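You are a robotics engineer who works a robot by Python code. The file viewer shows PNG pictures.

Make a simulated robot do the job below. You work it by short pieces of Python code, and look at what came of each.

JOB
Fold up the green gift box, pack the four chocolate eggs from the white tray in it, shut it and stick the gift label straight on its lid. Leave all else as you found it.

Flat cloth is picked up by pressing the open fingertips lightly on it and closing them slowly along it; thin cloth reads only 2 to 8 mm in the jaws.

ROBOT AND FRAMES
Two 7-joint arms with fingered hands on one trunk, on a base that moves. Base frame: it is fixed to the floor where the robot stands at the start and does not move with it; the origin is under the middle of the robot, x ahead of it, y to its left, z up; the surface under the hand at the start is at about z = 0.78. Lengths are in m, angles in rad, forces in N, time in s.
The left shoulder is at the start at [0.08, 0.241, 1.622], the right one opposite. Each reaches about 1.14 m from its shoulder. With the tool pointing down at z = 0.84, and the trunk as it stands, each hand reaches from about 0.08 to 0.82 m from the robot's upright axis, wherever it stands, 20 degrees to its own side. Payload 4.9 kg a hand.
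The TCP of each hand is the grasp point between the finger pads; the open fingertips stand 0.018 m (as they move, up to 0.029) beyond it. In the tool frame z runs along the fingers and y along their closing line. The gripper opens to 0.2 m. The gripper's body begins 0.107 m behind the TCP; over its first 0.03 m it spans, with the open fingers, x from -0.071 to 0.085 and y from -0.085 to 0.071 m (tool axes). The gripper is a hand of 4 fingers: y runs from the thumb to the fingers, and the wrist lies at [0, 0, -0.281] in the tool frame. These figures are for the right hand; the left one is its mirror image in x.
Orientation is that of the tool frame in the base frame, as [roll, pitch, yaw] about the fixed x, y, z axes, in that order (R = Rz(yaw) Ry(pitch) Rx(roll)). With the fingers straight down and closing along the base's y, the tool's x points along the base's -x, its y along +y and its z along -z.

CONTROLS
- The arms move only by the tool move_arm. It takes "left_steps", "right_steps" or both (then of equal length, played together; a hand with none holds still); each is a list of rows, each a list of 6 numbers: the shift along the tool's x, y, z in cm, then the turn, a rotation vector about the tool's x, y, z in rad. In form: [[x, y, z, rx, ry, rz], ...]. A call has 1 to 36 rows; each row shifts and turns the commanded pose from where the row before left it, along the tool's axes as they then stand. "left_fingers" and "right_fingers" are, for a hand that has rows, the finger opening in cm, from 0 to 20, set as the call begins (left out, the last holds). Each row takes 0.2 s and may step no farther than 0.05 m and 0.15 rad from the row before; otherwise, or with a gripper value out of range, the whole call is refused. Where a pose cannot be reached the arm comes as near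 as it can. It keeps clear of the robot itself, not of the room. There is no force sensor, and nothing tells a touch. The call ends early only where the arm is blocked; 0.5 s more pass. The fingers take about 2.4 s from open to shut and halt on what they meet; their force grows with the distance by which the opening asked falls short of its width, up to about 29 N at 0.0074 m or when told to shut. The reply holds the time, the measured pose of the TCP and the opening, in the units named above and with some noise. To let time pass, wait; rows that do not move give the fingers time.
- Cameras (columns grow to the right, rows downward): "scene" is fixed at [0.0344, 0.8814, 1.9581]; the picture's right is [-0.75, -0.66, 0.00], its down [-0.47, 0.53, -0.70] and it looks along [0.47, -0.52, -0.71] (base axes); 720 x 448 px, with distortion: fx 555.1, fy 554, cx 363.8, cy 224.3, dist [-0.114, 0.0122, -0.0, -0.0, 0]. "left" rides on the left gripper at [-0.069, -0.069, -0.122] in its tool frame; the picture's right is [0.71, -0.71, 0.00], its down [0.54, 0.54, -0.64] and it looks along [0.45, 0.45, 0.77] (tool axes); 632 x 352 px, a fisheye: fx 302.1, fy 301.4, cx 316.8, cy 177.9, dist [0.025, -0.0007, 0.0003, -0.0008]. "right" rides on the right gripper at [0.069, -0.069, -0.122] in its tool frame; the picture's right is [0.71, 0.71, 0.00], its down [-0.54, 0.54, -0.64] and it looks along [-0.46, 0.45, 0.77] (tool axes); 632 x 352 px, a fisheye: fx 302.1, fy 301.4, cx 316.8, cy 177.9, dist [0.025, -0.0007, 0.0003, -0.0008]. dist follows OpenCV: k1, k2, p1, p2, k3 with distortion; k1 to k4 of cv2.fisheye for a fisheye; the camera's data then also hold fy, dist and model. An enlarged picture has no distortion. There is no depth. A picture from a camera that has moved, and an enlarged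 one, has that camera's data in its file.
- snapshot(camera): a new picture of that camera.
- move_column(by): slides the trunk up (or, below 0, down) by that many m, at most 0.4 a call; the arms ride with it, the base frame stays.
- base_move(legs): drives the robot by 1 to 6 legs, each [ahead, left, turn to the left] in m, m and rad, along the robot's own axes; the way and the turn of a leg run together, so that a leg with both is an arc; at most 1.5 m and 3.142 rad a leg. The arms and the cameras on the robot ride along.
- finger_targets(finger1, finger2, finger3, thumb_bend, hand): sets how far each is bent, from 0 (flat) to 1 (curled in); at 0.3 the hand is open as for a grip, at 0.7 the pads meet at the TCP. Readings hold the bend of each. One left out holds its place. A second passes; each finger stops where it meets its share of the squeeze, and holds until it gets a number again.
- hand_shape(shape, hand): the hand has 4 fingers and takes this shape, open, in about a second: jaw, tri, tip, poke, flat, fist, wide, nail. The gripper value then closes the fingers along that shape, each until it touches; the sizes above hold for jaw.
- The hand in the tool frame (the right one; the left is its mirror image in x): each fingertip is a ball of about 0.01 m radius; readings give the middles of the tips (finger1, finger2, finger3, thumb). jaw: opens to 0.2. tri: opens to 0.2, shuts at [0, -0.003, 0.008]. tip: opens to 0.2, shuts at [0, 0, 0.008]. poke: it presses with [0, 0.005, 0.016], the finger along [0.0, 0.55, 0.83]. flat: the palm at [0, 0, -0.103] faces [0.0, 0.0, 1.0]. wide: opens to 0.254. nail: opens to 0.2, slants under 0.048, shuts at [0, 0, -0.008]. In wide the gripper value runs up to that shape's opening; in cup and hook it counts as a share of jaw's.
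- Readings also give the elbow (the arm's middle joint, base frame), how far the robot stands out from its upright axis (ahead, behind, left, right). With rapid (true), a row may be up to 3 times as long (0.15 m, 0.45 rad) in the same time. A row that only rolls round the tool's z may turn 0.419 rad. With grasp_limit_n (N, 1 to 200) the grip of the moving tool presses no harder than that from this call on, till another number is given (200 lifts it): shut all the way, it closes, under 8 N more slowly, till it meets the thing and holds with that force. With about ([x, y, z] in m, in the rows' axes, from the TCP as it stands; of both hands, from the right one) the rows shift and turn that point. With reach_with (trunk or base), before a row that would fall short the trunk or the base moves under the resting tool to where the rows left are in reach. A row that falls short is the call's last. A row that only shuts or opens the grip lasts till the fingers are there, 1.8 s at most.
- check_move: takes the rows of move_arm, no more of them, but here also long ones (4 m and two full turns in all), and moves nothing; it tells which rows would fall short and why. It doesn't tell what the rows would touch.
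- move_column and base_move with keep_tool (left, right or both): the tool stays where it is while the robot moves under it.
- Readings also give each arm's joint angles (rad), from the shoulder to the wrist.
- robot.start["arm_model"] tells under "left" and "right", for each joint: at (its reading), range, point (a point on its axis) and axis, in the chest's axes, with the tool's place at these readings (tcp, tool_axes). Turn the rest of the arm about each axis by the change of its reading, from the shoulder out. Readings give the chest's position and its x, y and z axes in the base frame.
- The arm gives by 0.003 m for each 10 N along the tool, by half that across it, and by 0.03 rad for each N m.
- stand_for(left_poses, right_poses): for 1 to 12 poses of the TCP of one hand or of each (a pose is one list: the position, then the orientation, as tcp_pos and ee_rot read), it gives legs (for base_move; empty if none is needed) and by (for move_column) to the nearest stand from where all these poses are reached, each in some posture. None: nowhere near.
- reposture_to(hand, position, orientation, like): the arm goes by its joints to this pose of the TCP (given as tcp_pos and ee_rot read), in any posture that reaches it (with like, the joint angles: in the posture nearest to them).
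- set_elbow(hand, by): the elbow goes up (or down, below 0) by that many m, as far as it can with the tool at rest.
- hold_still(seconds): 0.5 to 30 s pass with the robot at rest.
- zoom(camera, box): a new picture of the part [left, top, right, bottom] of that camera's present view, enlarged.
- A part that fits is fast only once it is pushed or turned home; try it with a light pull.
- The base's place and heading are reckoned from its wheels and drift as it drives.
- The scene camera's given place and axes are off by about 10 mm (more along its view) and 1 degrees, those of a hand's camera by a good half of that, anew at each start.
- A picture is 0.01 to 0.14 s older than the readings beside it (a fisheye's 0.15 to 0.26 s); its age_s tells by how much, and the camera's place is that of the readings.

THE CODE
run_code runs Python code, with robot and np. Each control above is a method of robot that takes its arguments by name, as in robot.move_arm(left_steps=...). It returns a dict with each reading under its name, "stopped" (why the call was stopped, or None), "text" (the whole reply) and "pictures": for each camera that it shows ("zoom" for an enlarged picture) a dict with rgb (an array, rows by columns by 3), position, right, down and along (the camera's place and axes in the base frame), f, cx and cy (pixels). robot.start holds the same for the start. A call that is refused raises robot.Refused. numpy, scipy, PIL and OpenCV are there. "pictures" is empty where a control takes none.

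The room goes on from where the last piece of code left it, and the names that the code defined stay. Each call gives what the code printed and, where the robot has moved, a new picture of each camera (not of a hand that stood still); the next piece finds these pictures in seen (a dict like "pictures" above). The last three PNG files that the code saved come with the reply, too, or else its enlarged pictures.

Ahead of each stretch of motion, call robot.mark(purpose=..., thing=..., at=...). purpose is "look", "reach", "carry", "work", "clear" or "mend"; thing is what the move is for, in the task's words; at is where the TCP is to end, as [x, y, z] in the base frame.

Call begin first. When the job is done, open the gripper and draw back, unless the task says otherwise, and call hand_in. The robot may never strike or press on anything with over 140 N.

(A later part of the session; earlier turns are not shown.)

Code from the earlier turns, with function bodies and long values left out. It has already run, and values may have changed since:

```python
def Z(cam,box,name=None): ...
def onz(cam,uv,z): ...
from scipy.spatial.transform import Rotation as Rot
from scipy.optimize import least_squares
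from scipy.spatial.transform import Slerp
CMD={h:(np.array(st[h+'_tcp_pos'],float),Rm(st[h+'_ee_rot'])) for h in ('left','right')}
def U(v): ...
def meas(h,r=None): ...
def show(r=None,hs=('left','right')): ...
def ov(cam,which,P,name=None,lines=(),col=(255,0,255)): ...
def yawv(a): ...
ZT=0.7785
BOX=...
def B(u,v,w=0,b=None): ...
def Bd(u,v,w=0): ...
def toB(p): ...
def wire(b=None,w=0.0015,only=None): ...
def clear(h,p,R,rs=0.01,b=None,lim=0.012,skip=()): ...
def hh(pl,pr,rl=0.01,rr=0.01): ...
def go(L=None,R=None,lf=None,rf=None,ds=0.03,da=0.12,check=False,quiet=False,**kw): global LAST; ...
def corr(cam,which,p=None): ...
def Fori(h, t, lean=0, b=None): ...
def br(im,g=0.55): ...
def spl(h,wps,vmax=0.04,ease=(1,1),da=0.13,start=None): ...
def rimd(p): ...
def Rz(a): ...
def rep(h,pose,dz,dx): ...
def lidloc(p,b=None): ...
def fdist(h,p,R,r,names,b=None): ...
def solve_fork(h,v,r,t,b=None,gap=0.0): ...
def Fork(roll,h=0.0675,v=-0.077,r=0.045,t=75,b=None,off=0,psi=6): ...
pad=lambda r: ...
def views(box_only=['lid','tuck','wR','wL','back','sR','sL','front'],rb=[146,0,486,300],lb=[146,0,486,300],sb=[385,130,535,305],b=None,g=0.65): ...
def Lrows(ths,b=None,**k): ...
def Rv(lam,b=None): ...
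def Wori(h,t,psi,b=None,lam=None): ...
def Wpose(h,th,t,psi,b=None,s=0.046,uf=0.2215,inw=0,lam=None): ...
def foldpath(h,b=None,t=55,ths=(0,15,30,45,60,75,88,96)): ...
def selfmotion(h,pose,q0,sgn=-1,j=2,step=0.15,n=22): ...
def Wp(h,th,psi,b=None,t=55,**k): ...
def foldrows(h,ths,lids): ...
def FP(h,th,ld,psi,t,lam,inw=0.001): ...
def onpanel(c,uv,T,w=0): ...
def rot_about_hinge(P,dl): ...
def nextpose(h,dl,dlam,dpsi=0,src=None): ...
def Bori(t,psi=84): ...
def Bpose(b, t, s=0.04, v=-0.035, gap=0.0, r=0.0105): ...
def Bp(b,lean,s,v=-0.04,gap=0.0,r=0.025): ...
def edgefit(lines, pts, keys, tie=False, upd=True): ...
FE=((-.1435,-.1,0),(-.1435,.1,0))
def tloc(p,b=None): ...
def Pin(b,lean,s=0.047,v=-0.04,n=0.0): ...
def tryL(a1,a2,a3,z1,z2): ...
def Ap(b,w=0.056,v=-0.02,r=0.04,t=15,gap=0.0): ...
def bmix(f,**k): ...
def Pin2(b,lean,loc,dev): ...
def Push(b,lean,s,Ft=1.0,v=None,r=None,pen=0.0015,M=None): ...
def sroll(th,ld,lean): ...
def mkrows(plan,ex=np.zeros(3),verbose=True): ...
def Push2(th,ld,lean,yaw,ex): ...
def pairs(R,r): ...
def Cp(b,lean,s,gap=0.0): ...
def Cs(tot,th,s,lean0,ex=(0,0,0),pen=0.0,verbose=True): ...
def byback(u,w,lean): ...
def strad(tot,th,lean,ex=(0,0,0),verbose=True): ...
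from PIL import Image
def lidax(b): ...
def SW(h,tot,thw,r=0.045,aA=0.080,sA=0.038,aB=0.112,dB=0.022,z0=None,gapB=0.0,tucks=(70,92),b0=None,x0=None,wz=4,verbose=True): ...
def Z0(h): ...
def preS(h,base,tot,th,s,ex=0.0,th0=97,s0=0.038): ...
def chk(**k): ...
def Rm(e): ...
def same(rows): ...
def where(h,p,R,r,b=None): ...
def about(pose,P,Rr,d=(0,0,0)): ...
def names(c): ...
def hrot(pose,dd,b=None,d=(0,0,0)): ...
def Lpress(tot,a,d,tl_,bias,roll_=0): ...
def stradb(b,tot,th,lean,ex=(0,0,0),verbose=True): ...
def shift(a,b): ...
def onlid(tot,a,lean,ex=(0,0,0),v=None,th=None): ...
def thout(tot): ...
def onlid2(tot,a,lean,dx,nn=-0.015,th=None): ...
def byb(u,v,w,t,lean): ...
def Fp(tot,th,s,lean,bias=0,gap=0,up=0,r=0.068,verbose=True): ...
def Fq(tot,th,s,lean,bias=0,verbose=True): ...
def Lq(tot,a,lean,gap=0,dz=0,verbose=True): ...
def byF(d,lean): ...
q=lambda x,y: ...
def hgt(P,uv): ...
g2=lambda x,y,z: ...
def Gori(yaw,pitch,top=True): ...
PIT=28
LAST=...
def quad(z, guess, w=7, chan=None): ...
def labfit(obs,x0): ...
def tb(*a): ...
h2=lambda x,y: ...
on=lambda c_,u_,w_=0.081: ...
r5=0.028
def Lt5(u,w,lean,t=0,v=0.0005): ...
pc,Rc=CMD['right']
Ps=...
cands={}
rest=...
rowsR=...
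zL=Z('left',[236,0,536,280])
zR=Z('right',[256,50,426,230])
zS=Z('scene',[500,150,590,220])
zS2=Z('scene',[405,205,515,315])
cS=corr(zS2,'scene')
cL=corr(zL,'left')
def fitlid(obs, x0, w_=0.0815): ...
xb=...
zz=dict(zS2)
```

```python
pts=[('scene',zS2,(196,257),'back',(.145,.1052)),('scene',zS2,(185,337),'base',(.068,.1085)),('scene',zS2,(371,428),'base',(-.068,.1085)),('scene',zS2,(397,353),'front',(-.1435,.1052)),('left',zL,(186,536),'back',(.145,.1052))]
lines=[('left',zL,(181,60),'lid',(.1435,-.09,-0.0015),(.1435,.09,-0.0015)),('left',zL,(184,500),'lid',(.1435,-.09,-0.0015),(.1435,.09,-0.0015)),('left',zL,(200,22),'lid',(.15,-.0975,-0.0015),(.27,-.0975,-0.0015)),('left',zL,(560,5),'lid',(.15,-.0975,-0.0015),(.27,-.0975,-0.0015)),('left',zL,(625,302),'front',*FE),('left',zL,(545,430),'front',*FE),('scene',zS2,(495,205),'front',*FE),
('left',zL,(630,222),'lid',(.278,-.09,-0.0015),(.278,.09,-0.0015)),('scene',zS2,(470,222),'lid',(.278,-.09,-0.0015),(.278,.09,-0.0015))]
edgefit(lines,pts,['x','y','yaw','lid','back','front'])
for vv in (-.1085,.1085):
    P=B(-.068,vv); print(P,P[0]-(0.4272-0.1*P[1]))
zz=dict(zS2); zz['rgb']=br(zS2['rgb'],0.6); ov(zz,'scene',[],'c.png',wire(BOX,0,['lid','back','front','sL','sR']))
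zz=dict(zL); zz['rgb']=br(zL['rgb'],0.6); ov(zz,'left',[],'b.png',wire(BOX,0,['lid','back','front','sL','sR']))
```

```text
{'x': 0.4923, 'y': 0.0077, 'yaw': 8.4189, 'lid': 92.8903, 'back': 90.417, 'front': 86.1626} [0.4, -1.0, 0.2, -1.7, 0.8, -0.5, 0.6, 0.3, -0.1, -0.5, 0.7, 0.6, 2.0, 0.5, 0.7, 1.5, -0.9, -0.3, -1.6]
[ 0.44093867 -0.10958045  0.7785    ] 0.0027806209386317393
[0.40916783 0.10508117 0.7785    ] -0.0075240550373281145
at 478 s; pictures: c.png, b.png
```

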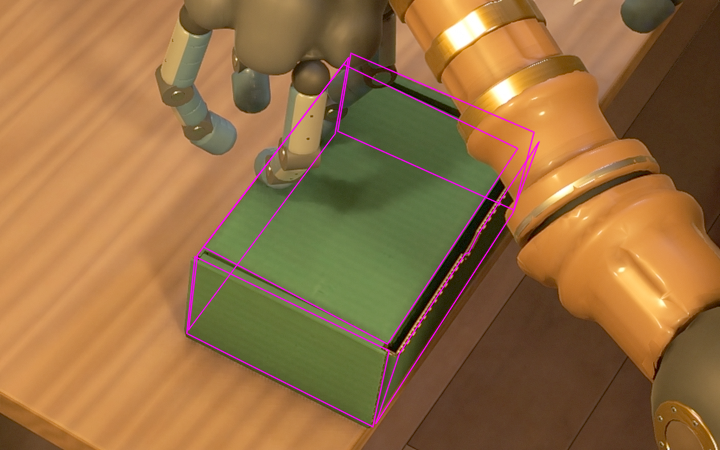

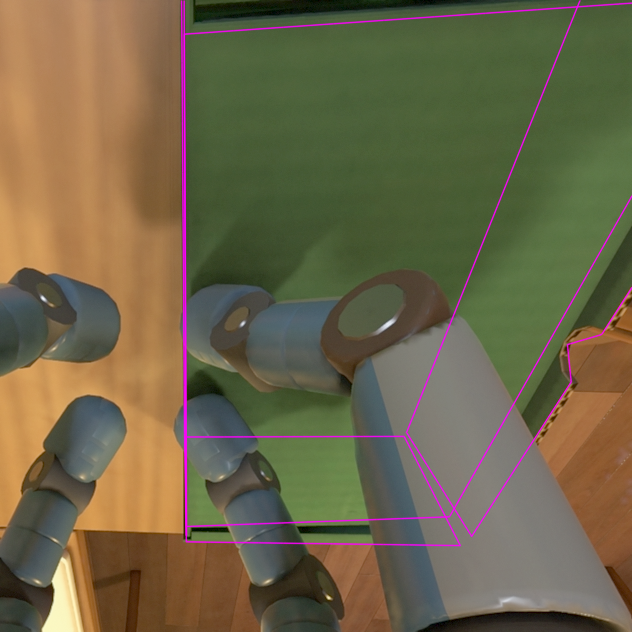

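```python
yb0=BOX['yaw']
C4=np.array([0,0,0.0086])
def L4(b,u,w,lean,v=0.0):
    R=Fori('left',0,lean,b); return (B(u,v,w,b)-R@C4,R)
bN=dict(BOX,x=BOX['x']+0.025,y=BOX['y']+0.002,yaw=6.0)
pl,Rl=CMD['left']
rowsL=[(pl+[0,0,0.012],Rl,1),(*L4(BOX,0.03,0.106,3),1),(*L4(BOX,0.0,0.099,3),2),(*L4(BOX,0.0,0.0865,3),2),(*L4(bN,0.002,0.0865,3),3),(*L4(bN,0.002,0.100,3),1),(*L4(bN,0.04,0.128,4),2),(*L4(bN,0.075,0.138,4),2)]
pc,Rc=CMD['right']; rowsR=[(pc,Rc,14)]
print(hh(rowsL[3][:2],CMD['right'],r5,[0.145,0.018,0.145,0.018]))
if chk(L=rowsL,R=rowsR):
    robot.mark(purpose='mend',thing='green gift box (back from the table edge) and gift label (grip it again)',at=rowsL[-1][0].tolist())
    go(L=rowsL,R=rowsR,rf=0.0,grasp_limit_n=5)
    BOX.update(bN)
    V=views(box_only=['lid','back','front','sL','sR'],rb=[256,50,426,230],lb=[236,0,576,280],sb=[405,205,515,315],g=0.6)
```

```text
(68, 'cam', 'f3.2')
15 rows; every row is in reach
left tcp [0.5944 0.0175 0.9238] err mm [ 3.1  0.  -1.3] rot err [-0.002  0.006  0.001] w 0.0354 q [-0.325, 0.429, -0.052, 1.503, -0.007, -1.869, 1.264]
   tips [[-0.028, 0.0001, 0.0088], [0.0008, 0.0259, 0.0089], [0.0283, 0.0001, 0.0076], [-0.0004, -0.0266, 0.0072]]
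right tcp [ 0.4333 -0.2614  0.9815] err mm [-1.7 -1.4  1.5] rot err [0.    0.005 0.004] w 0.0071 q [1.36, 1.29, -2.304, 2.381, 0.208, -1.068, -1.862]
   tips [[0.1274, 0.0002, 0.0012], [0.0002, 0.0111, 0.0054], [-0.1271, -0.0004, 0.0015], [-0.0004, -0.0059, 0.0054]]
t 482.4 stopped None
at 482 s; pictures: scene, right, left, a.png, b.png, c.png
```

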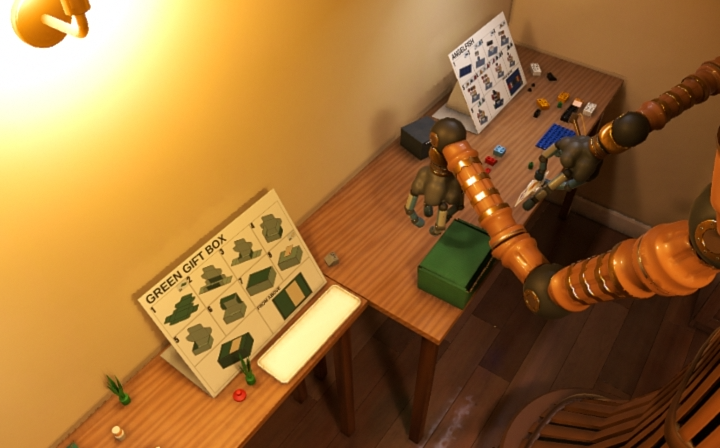

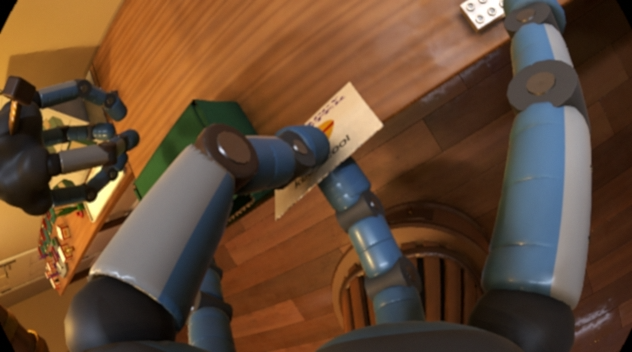

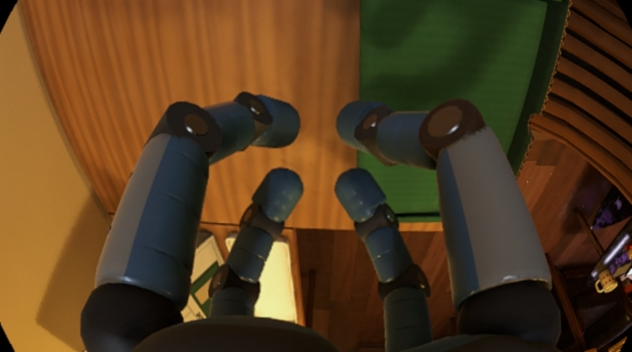

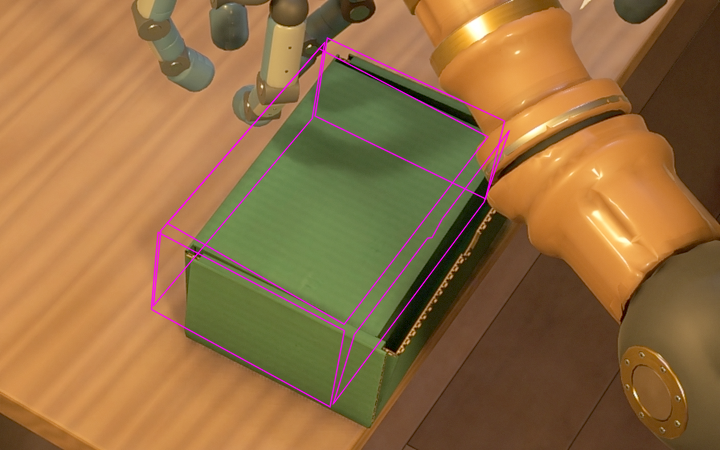

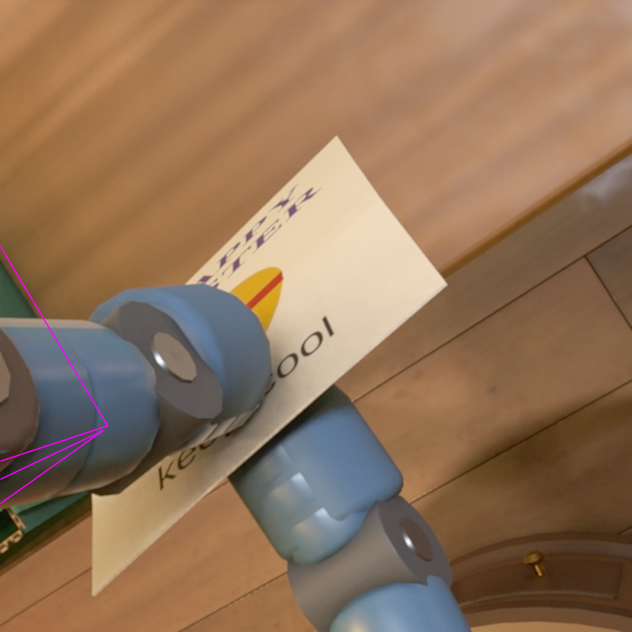

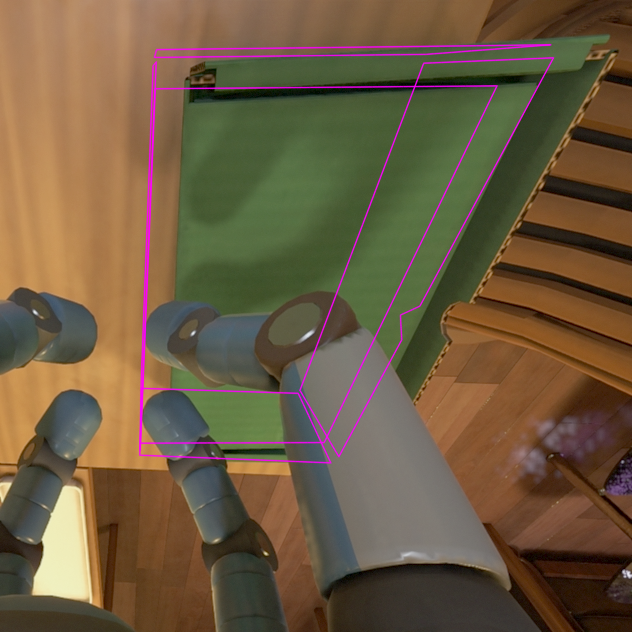

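```python
cl,cs=V['left'],V['scene']
BOX.update(x=0.4923,y=0.0077,yaw=8.4)
pts=[('scene',cs,(186,251),'back',(.145,.1052)),('scene',cs,(186,337),'base',(.068,.1085)),('scene',cs,(371,428),'base',(-.068,.1085)),('scene',cs,(397,353),'front',(-.1435,.1052)),('left',cl,(187,80),'back',(.145,-.1052)),('left',cl,(614,52),'front',(-.1435,-.1052))]
LBk=((.1435,-.09,-0.0015),(.1435,.09,-0.0015)); LFr=((.278,-.09,-0.0015),(.278,.09,-0.0015)); LRi=((.15,-.0975,-0.0015),(.27,-.0975,-0.0015)); LLe=((.15,.0975,-0.0015),(.27,.0975,-0.0015))
lines=[('left',cl,(182,150),'lid',*LBk),('left',cl,(175,290),'lid',*LBk),('left',cl,(200,103),'lid',*LRi),('left',cl,(530,82),'lid',*LRi),('left',cl,(260,449),'lid',*LLe),('left',cl,(475,297),'front',*FE),('left',cl,(418,398),'front',*FE),('scene',cs,(490,212),'front',*FE),('scene',cs,(240,186),'lid',*LBk),
('left',cl,(480,185),'lid',*LFr),('scene',cs,(440,248),'lid',*LFr)]
edgefit(lines,pts,['x','y','yaw','lid','back','front'])
print(BOX['back']+BOX['lid'])
z1=Z('scene',[405,240,480,310]); Image.fromarray(br(z1['rgb'],0.5)).resize((1440,900),Image.LANCZOS).save('a.png')
z2=Z('left',[340,0,440,70]); Image.fromarray(br(z2['rgb'],0.5)).save('b.png')
```

```text
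{'x': 0.4921, 'y': 0.009, 'yaw': 8.7027, 'lid': 100.6087, 'back': 84.4691, 'front': 86.6737} [-0.3, 0.2, -0.4, -0.9, 0.8, 0.0, 0.3, 0.7, 0.2, 0.5, 0.2, -0.3, 0.4, -0.1, 0.9, 0.3, -2.8, 0.5, 1.0, -0.2, 4.3, -1.1, -1.2]
185.07781457547105
at 482 s; pictures: a.png, b.png
```

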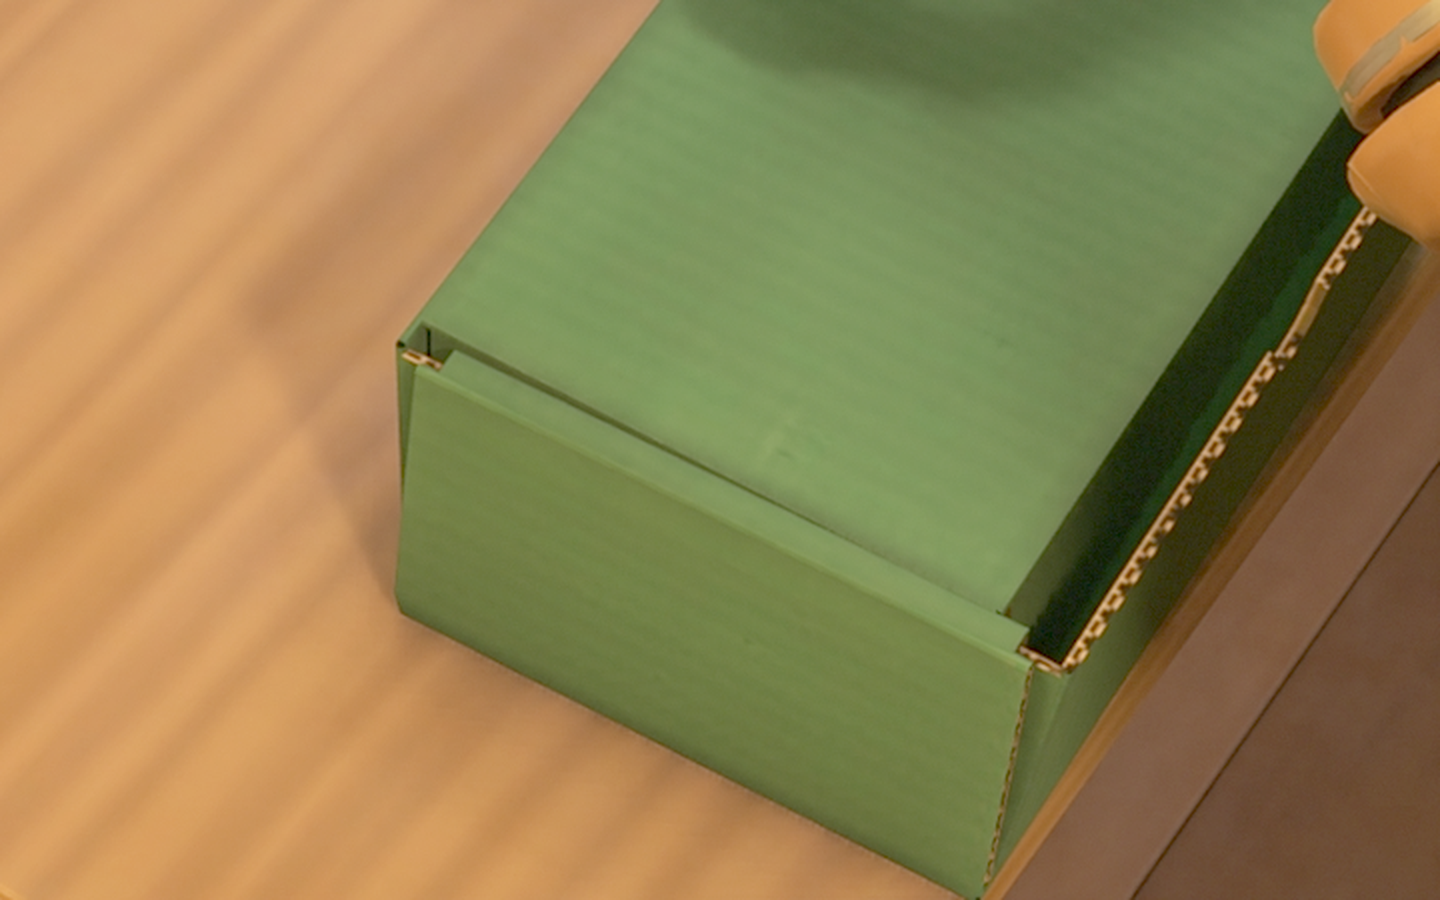

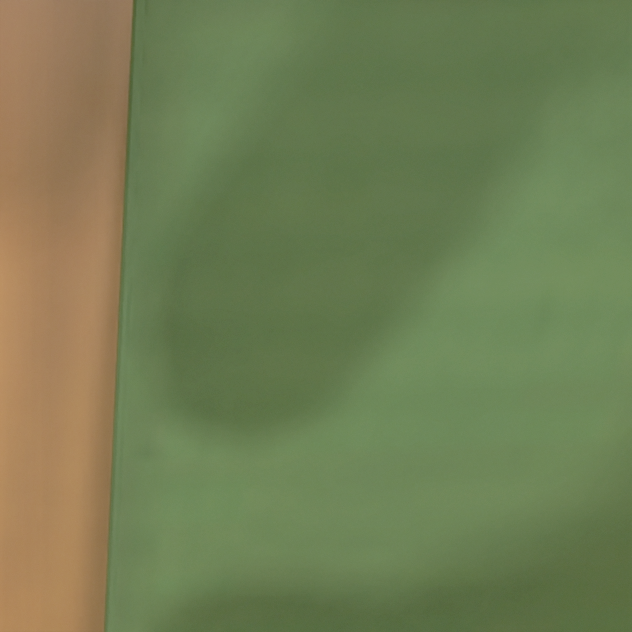

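```python
pc,Rc=CMD['right']
RH=Gori(BOX['yaw'],PIT); HOV=(B(-0.030,-0.002,0.185)-RH@[0,0,0.008]+[0.002,-0.002,-0.002],RH)
s3=Slerp([0,1],Rot.from_matrix([Rc,RH]))
rowsR=spl('right',[(np.array([0.44,-0.13,0.982]),s3(0.6).as_matrix()),HOV],vmax=0.036)
rT=[0.127,0.01,0.127,0.01]
print([hh(CMD['left'],w[:2],r5,rT)[0] for w in rowsR])
if chk(R=rowsR):
    robot.mark(purpose='carry',thing='gift label',at=HOV[0].tolist())
    go(R=rowsR)
    robot.hold_still(seconds=0.5)
    zS=Z('scene',[420,200,520,270]); zL=Z('left',[336,30,596,260]); zR=Z('right',[256,50,406,225])
    Image.fromarray(br(zS['rgb'],0.7)).resize((1440,900),Image.LANCZOS).save('a.png')
    Image.fromarray(br(zL['rgb'],0.7)).save('b.png'); Image.fromarray(br(zR['rgb'],0.7)).save('c.png')
```

```text
[142, 125, 114, 110, 103, 81, 66, 61, 62]
9 rows; every row is in reach
right tcp [0.4549 0.0026 0.9668] err mm [-2.9  3.1  1.5] rot err [-0.006  0.009  0.001] w 0.007 q [1.058, 0.648, -2.356, 2.124, -0.604, -1.349, -1.766]
   tips [[0.1274, 0.0002, 0.0012], [0.0002, 0.0111, 0.0054], [-0.1271, -0.0004, 0.0015], [-0.0004, -0.0059, 0.0054]]
t 484.7 stopped None
at 485 s; pictures: scene, right, a.png, b.png, c.png
```

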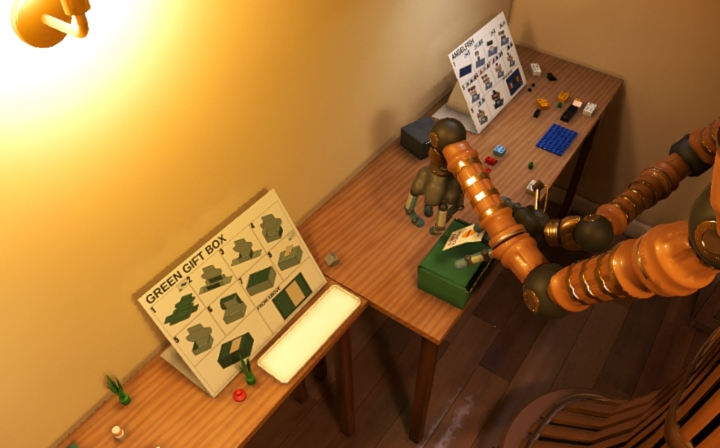

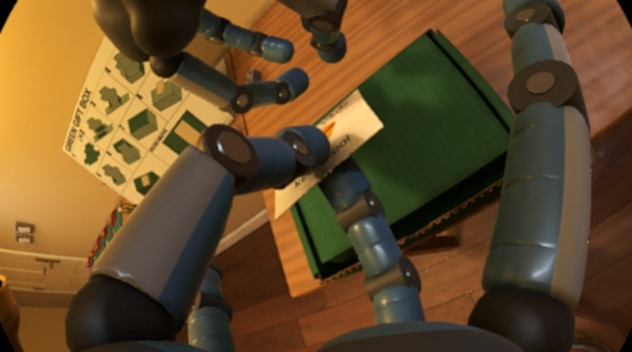

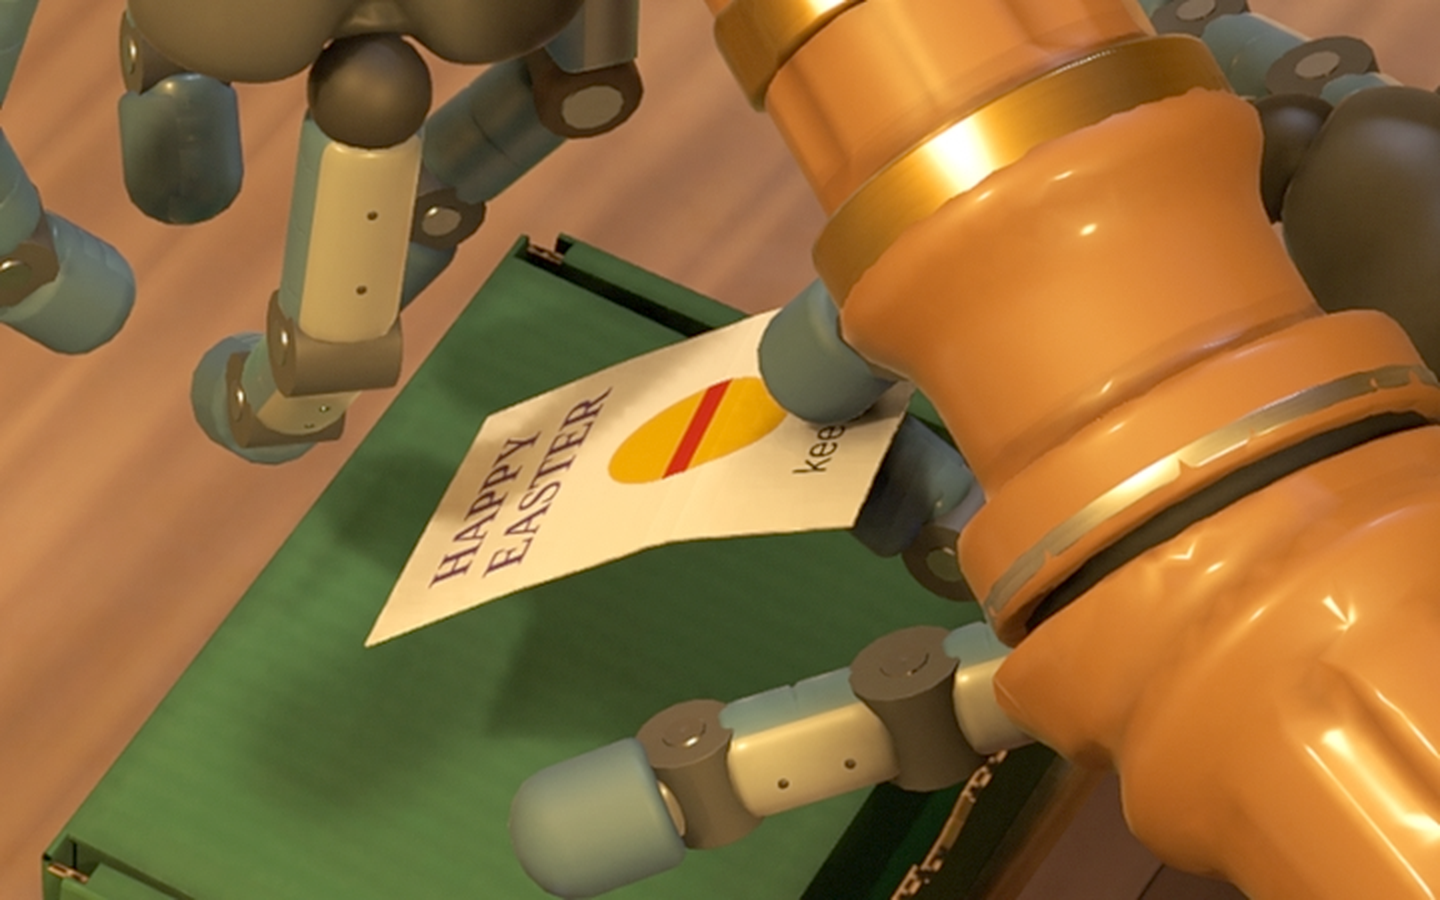

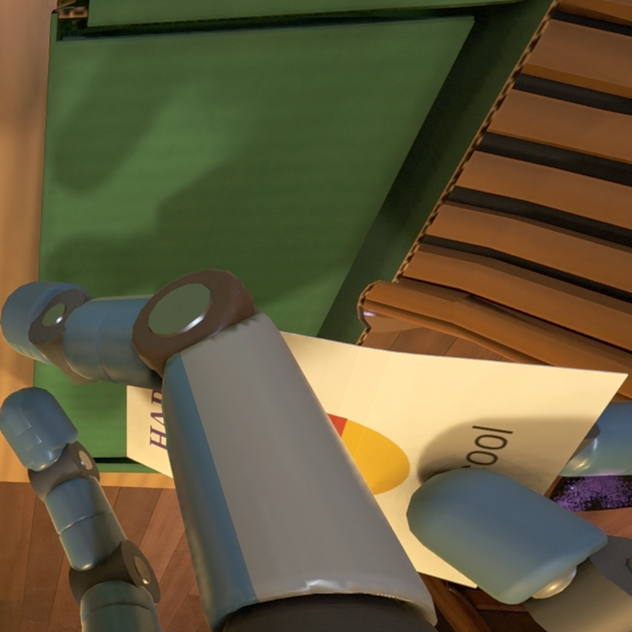

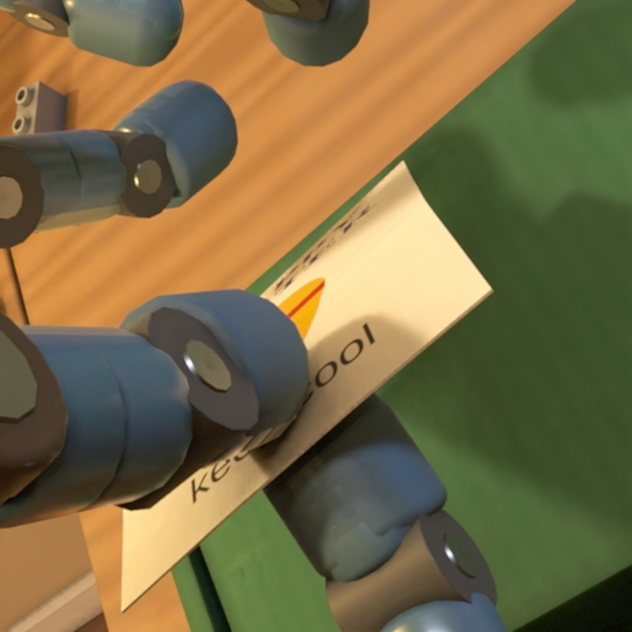

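```python
cS,cL1,cR=corr(zS,'scene'),corr(zL,'left'),corr(zR,'right')
print('FL'); FL=tb((cL1,(127,457)),(cS,h2(364,646)))
print('FR'); FRt=tb((cR,(404,161)),(cS,h2(487,416)))
print('NR'); NR=tb((cL1,(628,375)),(cR,(493,291)))
print('NL'); NL=tb((cR,(121,612)),(cS,h2(852,526)))
p,R=meas('right'); print('pinch',np.round(toB(p+R@[0,0.0026,0.0054])*1000,1))
print('lid back',on(cL1,(53,42)),on(cL1,(33,380)),on(cS,h2(68,835)),on(cS,h2(515,256)),on(cR,(576,0)),on(cR,(250,288)))
print('lid sides',on(cL1,(60,41)),on(cL1,(473,17),0.071),on(cL1,(110,463)),'front',on(cL1,(473,17),0.071),on(cL1,(320,333),0.071),on(cS,h2(805,895),0.071))
```

```text
FL
[ 34.3  53.9 118.4] [0.1, 0.1]
FR
[ 44.5 -20.7 113.4] [0.2, 0.2]
NR
[-41.5 -40.2 183.2] [1.3, 1.3]
NL
[-51.6  37.3 190. ] [0.6, 0.6]
pinch [-34.3  -0.7 183.4]
lid back [75.0, -99.4, 81.0] [76.8, 37.0, 81.0] [73.0, 99.9, 81.0] [71.9, -96.3, 81.0] [74.3, -70.9, 81.0] [73.7, 46.7, 81.0]
lid sides [72.8, -99.6, 81.0] [-56.9, -98.5, 71.0] [29.5, 99.2, 81.0] front [-56.9, -98.5, 71.0] [-59.1, 17.5, 71.0] [-55.2, 25.1, 71.0]
at 485 s; pictures: none, as the robot has not moved
```

```python
dW=U(U(NL-NR)+U(FL-FRt)); vax=yawv(BOX['yaw']+90)
rv=np.cross(dW,vax); Rfix=Rot.from_rotvec(U(rv)*np.arcsin(np.linalg.norm(rv))).as_matrix(); print(np.degrees(Rot.from_matrix(Rfix).as_rotvec()))
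p,R=meas('right'); pin=p+R@[0,0.0026,0.0054]; pc,Rc=CMD['right']
far_=pin+Rfix@((FL+FRt)/2-pin); near_=pin+Rfix@((NL+NR)/2-pin); print(np.round(toB(far_)*1000,1),np.round(toB(near_)*1000,1))
dv=-(toB(far_)[1]+toB(near_)[1])/2; tp=toB(pin); tf=toB(far_)
uF=0.0665
def Rp(u,w,dp=0):
    Rr=Rv(-dp)@Rfix
    return about(CMD['right'],pin,Rr,Bd(u-tp[0],dv,w-tp[2]))
u1=tp[0]+uF-tf[0]; w1=tp[2]+0.082-tf[2]; ch=np.hypot(tf[0]-tp[0],tf[2]-tp[2]); print(u1,w1,ch)
uu=lambda w: uF-np.sqrt((ch+0.0005)**2-(w-0.082)**2)
Ps=[Rp(u1,w1+0.012),Rp(u1,w1),Rp(uu(0.133),0.133,2),Rp(uu(0.118),0.118,4)]
err=p-pc
for w in Ps: print(np.round(toB(w[0]),3),clear('right',w[0]+err,w[1],rT,None,0.02),hh(CMD['left'],(w[0]+err,w[1]),r5,rT))
rowsR=[(*w,k) for w,k in zip(Ps,(3,2,2,3))]
if chk(R=rowsR):
    robot.mark(purpose='carry',thing='gift label',at=Ps[-1][0].tolist())
    go(R=rowsR)
    zS=Z('scene',[425,215,505,270]); zL=Z('left',[326,40,566,250]); zR=Z('right',[216,20,456,240])
    Image.fromarray(br(zS['rgb'],0.7)).resize((1440,900),Image.LANCZOS).save('a.png')
    Image.fromarray(br(zL['rgb'],0.7)).save('b.png'); Image.fromarray(br(zR['rgb'],0.7)).save('c.png')
```

```text
[-4.34738263 -0.66545572 -7.59567116]
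[ 40.7   1.5 115.1] [-46.5   0.4 186.6]
-0.008508085901585659 0.15028853816956317 0.10143735700399305
[-0.01  -0.005  0.166] {} (47, 'f4.1', 'f4.2')
[-0.01  -0.005  0.154] {} (49, 'f4.1', 'f4.2')
[-0.023 -0.005  0.137] {} (64, 'f4.1', 'f4.2')
[-0.03  -0.005  0.122] {'front': (18, 'f2.1')} (75, 'f4.1', 'f4.2')
10 rows; every row is in reach
right tcp [0.4585 0.0009 0.9007] err mm [-4.6  1.2  0.5] rot err [-0.002  0.005  0.003] w 0.007 q [1.002, 0.525, -2.306, 1.941, -0.63, -1.424, -1.761]
   tips [[0.1274, 0.0002, 0.0012], [0.0002, 0.0111, 0.0054], [-0.1271, -0.0004, 0.0015], [-0.0004, -0.0059, 0.0054]]
t 487.6 stopped None
at 488 s; pictures: scene, right, a.png, b.png, c.png
```

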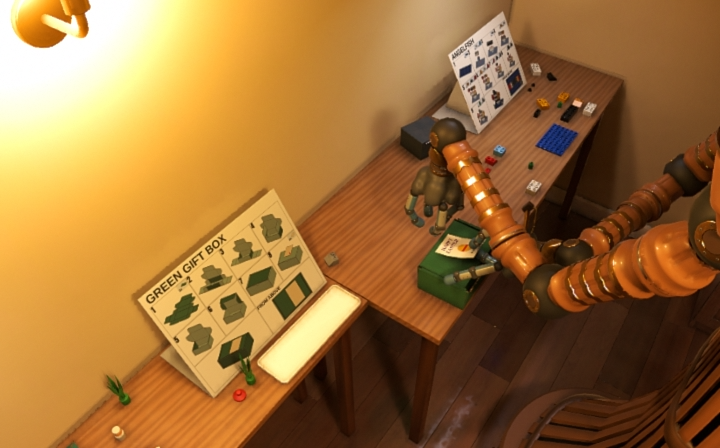

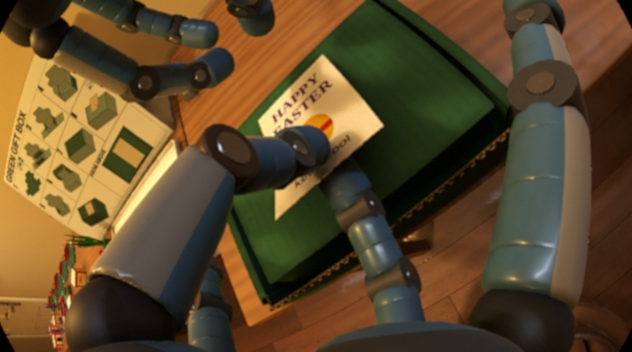

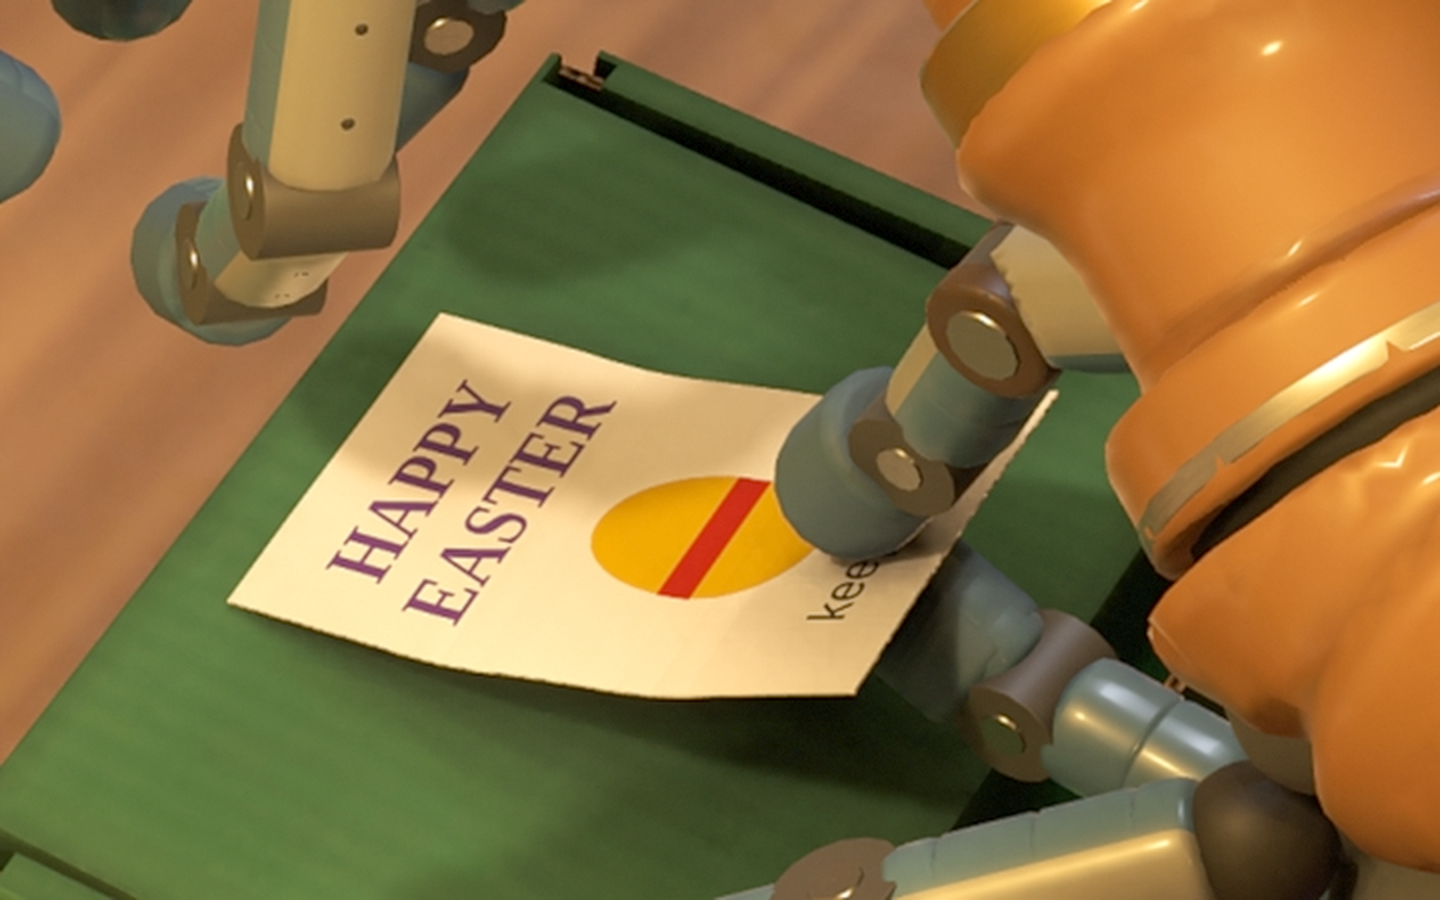

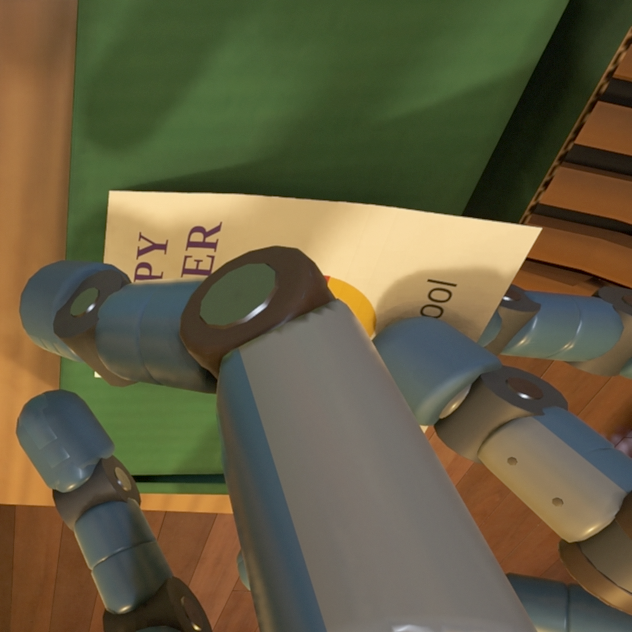

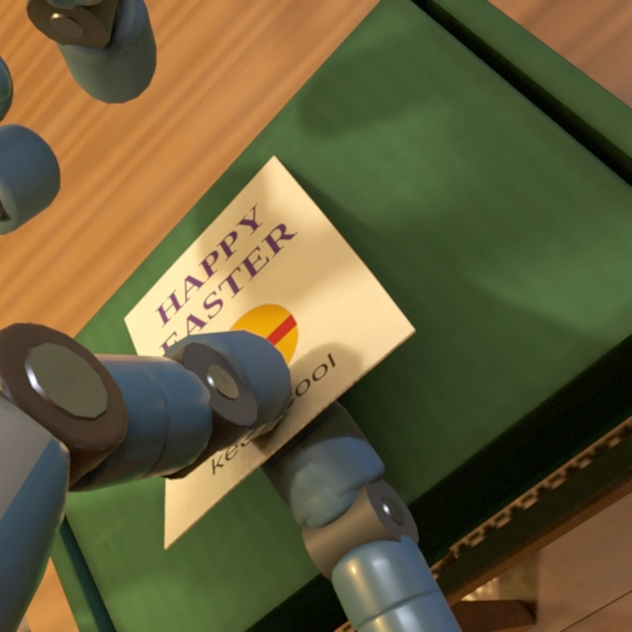

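```python
cS,cL1,cR=corr(zS,'scene'),corr(zL,'left'),corr(zR,'right')
print('L far',on(cL1,(95,377)),on(cL1,(109,191)),'lid back',on(cL1,(77,5)),on(cL1,(67,250)),on(cL1,(60,385)),'left side',on(cL1,(140,475)))
print('R far',on(cR,(124,319)),on(cR,(274,155)),'lid back',on(cR,(80,332)),on(cR,(382,2)),'sides',on(cR,(412,3)),on(cR,(630,187),0.075),on(cR,(66,518),0.076),on(cR,(113,630),0.073))
print('S far',on(cS,h2(227,600)),on(cS,h2(441,312)),'lid back',on(cS,h2(5,762)),on(cS,h2(543,82)),'sides',on(cS,h2(545,84)),on(cS,h2(945,268),0.075),on(cS,h2(10,838)),on(cS,h2(140,897),0.079))
FL=tb((cS,h2(227,600)),(cR,(124,319))); FRt=tb((cL1,(109,191)),(cR,(274,155))); NL=tb((cS,h2(856,694)),(cR,(165,548))); NR=tb((cL1,(543,228)),(cR,(415,332)))
```

```text
L far [62.1, 34.9, 81.0] [63.2, -41.4, 81.0] lid back [76.3, -91.7, 81.0] [76.0, -21.3, 81.0] [76.3, 39.0, 81.0] left side [36.4, 93.8, 81.0]
R far [61.8, 37.0, 81.0] [62.3, -39.2, 81.0] lid back [73.9, 55.9, 81.0] [72.6, -92.1, 81.0] sides [63.0, -97.0, 81.0] [-26.1, -97.7, 75.0] [20.1, 100.1, 76.0] [-25.6, 102.4, 73.0]
S far [61.3, 37.6, 81.0] [61.7, -38.3, 81.0] lid back [74.6, 87.2, 81.0] [71.8, -96.0, 81.0] sides [71.3, -95.8, 81.0] [-2.5, -99.0, 75.0] [66.3, 100.5, 81.0] [44.1, 98.4, 79.0]
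[61.7 37.2 80.7] [0.3, 0.3]
[ 63.2 -40.   79.7] [0.9, 0.9]
[-42.2  36.  122.4] [0.8, 0.8]
[-41.9 -41.5 121.3] [1.0, 1.0]
at 488 s; pictures: none, as the robot has not moved
```

```python
p,R=meas('right'); pin=p+R@[0,0.0026,0.0054]
Ra=about(CMD['right'],pin,Rz(-0.6),Bd(0.0042,0.002,0)); Rb=(Ra[0]+Bd(0.0028,0,-0.006),Ra[1])
T1_=Lt5(0.0475,0.112,4); T2_=Lt5(0.0475,0.099,4); T3_=Lt5(0.0475,0.086,4)
rowsL=[(*T1_,3),(*T2_,1),(*T3_,3),(*T3_,3)]
rowsR=[(*Ra,2),(*Ra,2),(*Rb,2),(*Rb,4)]
print(hh(T3_,Rb,r5,[0.145,0.025,0.145,0.025]),clear('right',*Rb,rT,None,0.02))
if chk(L=rowsL,R=rowsR):
    robot.mark(purpose='work',thing='gift label (press its far end on the lid)',at=T3_[0].tolist())
    go(L=rowsL,R=rowsR)
    zS=Z('scene',[425,215,505,270]); zL=Z('left',[236,0,536,280]); zR=Z('right',[216,20,456,240])
    Image.fromarray(br(zS['rgb'],0.7)).resize((1440,900),Image.LANCZOS).save('a.png')
    Image.fromarray(br(zL['rgb'],0.7)).save('b.png'); Image.fromarray(br(zR['rgb'],0.7)).save('c.png')
```

```text
(20, 'f4.1', 'f4.2') {'front': (9, 'f2.1'), 'sL': (17, 'f3.2'), 'aL': (17, 'f3.2')}
10 rows; every row is in reach
left tcp [0.5581 0.0191 0.8803] err mm [ 0.2 -0.5  5.8] rot err [-0.002  0.012  0.001] w 0.0368 q [-0.346, 0.339, -0.049, 1.525, -0.014, -1.812, 1.326]
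   tips [[-0.028, 0.0001, 0.0088], [0.0008, 0.0259, 0.0089], [0.0267, 0.0005, 0.0072], [-0.0004, -0.0266, 0.0072]]
right tcp [0.4646 0.0055 0.8952] err mm [-5.1  2.7  1. ] rot err [0.    0.007 0.005] w 0.007 q [1.0, 0.503, -2.281, 1.909, -0.634, -1.405, -1.77]
   tips [[0.1274, 0.0002, 0.0012], [0.0002, 0.0111, 0.0054], [-0.1271, -0.0004, 0.0015], [-0.0004, -0.0059, 0.0054]]
t 490.7 stopped None
at 491 s; pictures: scene, right, left, a.png, b.png, c.png
```

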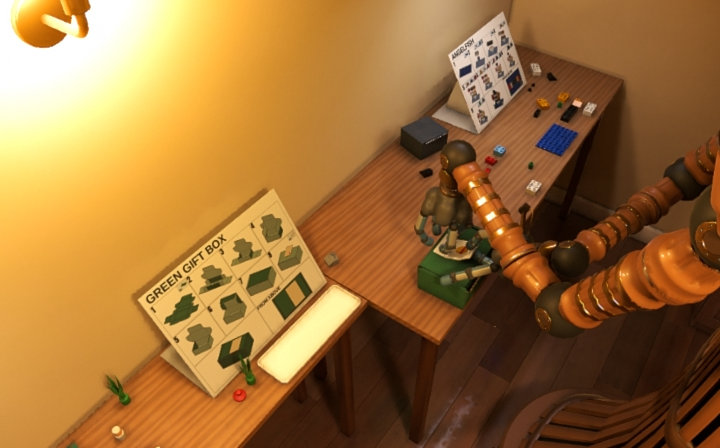

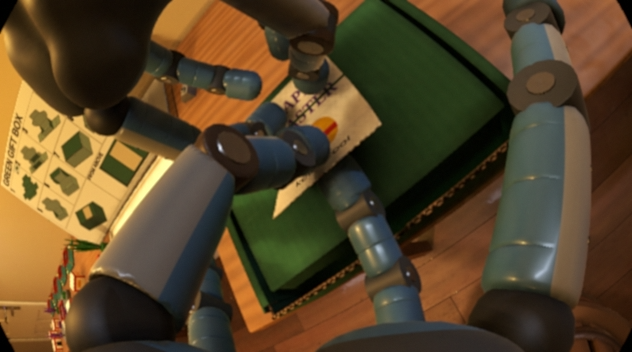

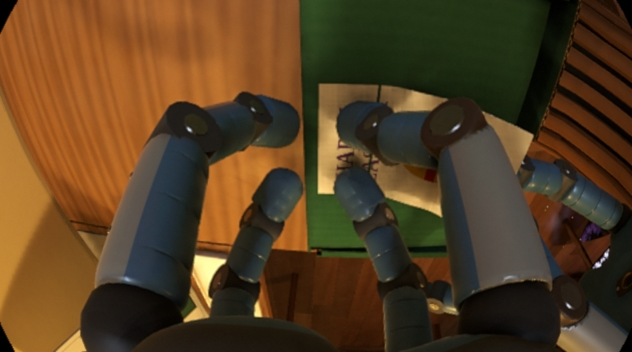

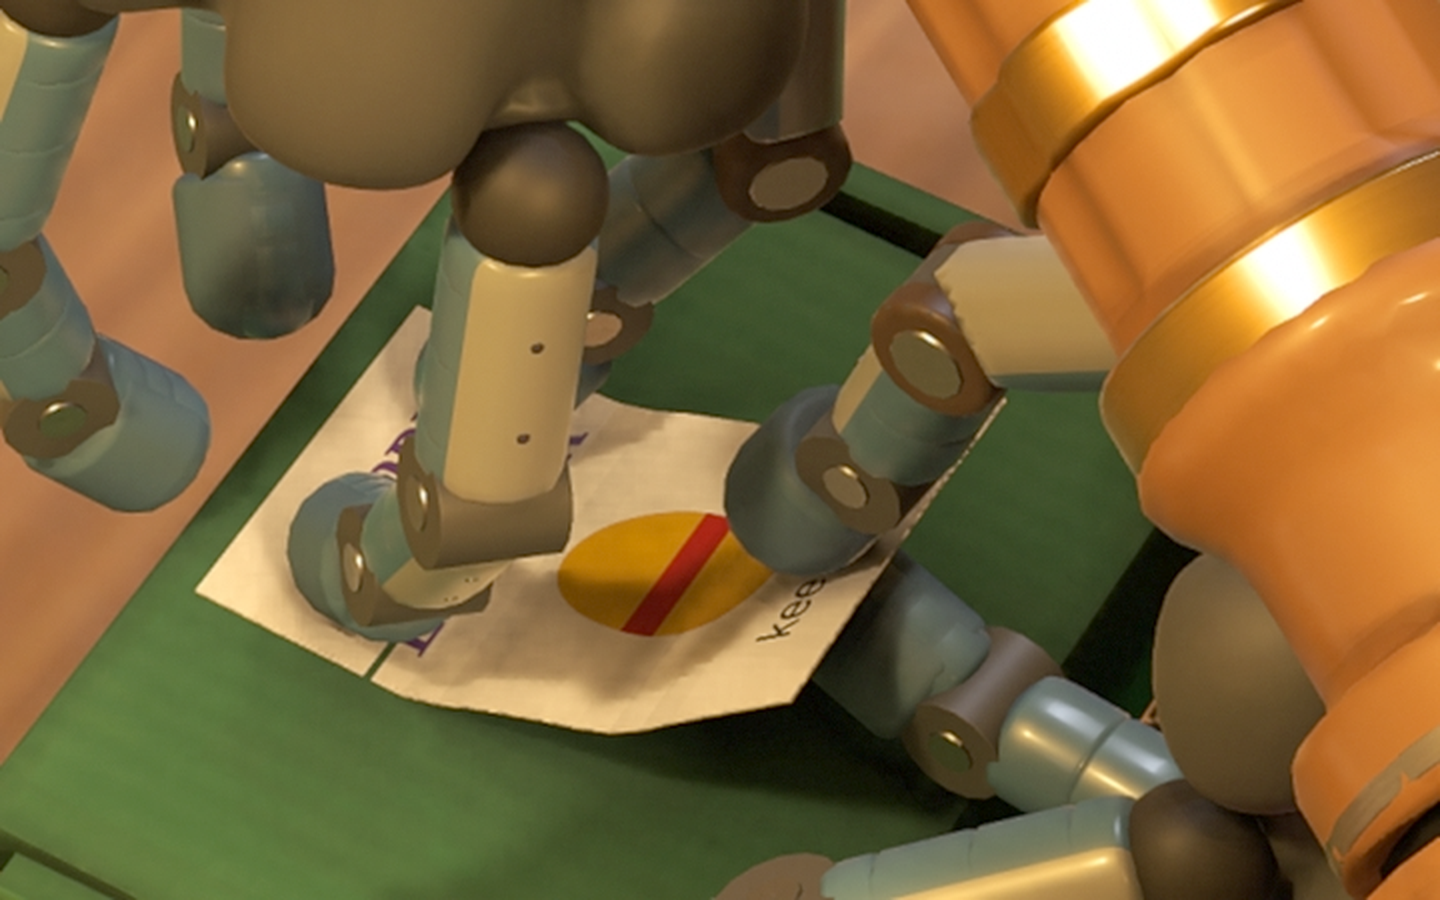

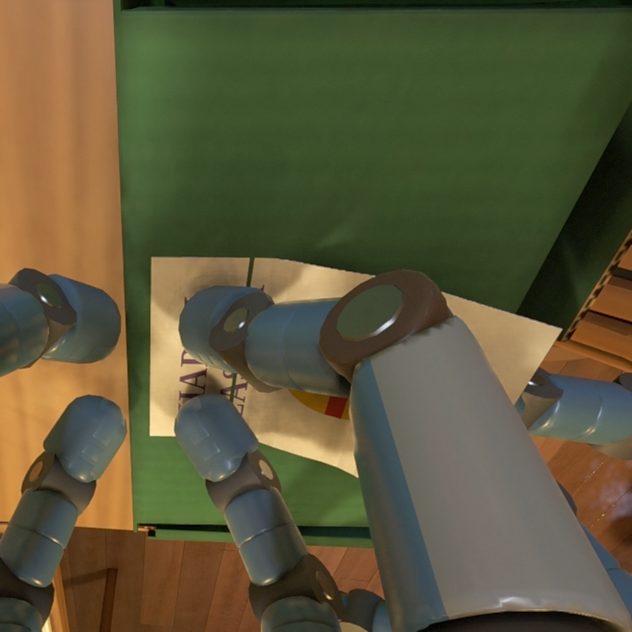

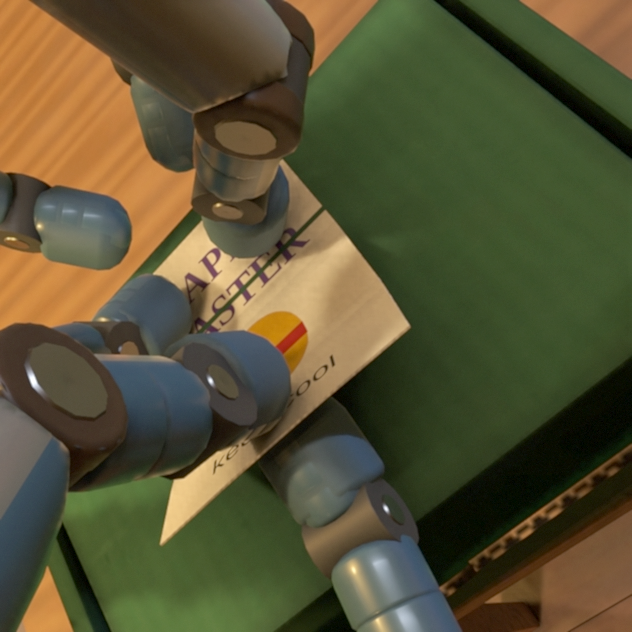

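```python
o=views(box_only=[],rb=[146,20,486,320],lb=[100,0,532,340],sb=[385,130,535,305])
show(LAST)
print([ (k,v) for k,v in LAST.items() if k not in ('text','pictures')])
```

```text
left tcp [0.5581 0.0191 0.8803] err mm [ 0.2 -0.5  5.8] rot err [-0.002  0.012  0.001] w 0.0368 q [-0.346, 0.339, -0.049, 1.525, -0.014, -1.812, 1.326]
   tips [[-0.028, 0.0001, 0.0088], [0.0008, 0.0259, 0.0089], [0.0267, 0.0005, 0.0072], [-0.0004, -0.0266, 0.0072]]
right tcp [0.4646 0.0055 0.8952] err mm [-5.1  2.7  1. ] rot err [0.    0.007 0.005] w 0.007 q [1.0, 0.503, -2.281, 1.909, -0.634, -1.405, -1.77]
   tips [[0.1274, 0.0002, 0.0012], [0.0002, 0.0111, 0.0054], [-0.1271, -0.0004, 0.0015], [-0.0004, -0.0059, 0.0054]]
t 490.7 stopped None
[('stopped', None), ('t', 490.7), ('left_tcp_pos', [0.5581, 0.0191, 0.8803]), ('left_ee_rot', [3.101, 0.041, 2.508]), ('left_grip_width', 0.0368), ('left_shape', 'jaw'), ('left_bend', [0.63, 0.63, 0.63, 0.62]), ('left_fingertips', [[-0.028, 0.0001, 0.0088], [0.0008, 0.0259, 0.0089], [0.0267, 0.0005, 0.0072], [-0.0004, -0.0266, 0.0072]]), ('left_joint angles', [-0.346, 0.339, -0.049, 1.525, -0.014, -1.812, 1.326]), ('left_elbow', [0.1634, 0.1748, 1.0814]), ('right_tcp_pos', [0.4646, 0.0055, 0.8952]), ('right_ee_rot', [-2.131, -0.085, -1.551]), ('right_grip_width', 0.007), ('right_shape', 'tip'), ('right_bend', [0.18, 0.71, 0.17, 0.71]), ('right_fingertips', [[0.1274, 0.0002, 0.0012], [0.0002, 0.0111, 0.0054], [-0.1271, -0.0004, 0.0015], [-0.0004, -0.0059, 0.0054]]), ('right_joint angles', [1.0, 0.503, -2.281, 1.909, -0.634, -1.405, -1.77]), ('right_elbow', [0.1146, -0.3868, 1.0856]), ("left joints allow a turn about the tool's z of", [5.236, -1.745]), ("right joints allow a turn about the tool's z of", [4.887, -2.269]), ('trunk travel left (down, up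)', [-0.509, 0.331]), ('robot x, y, heading', [-0.0919, 0.0017, -0.001]), ('stands out', [0.719, 0.3, 0.341, 0.459]), ('chest position', [-0.0877, -0.0009, 1.4904]), ('chest axes', [[1.0, -0.001, -0.0023], [0.001, 1.0, 0.0003], [0.0023, -0.0003, 1.0]])]
at 491 s; pictures: a.png, b.png, c.png
```

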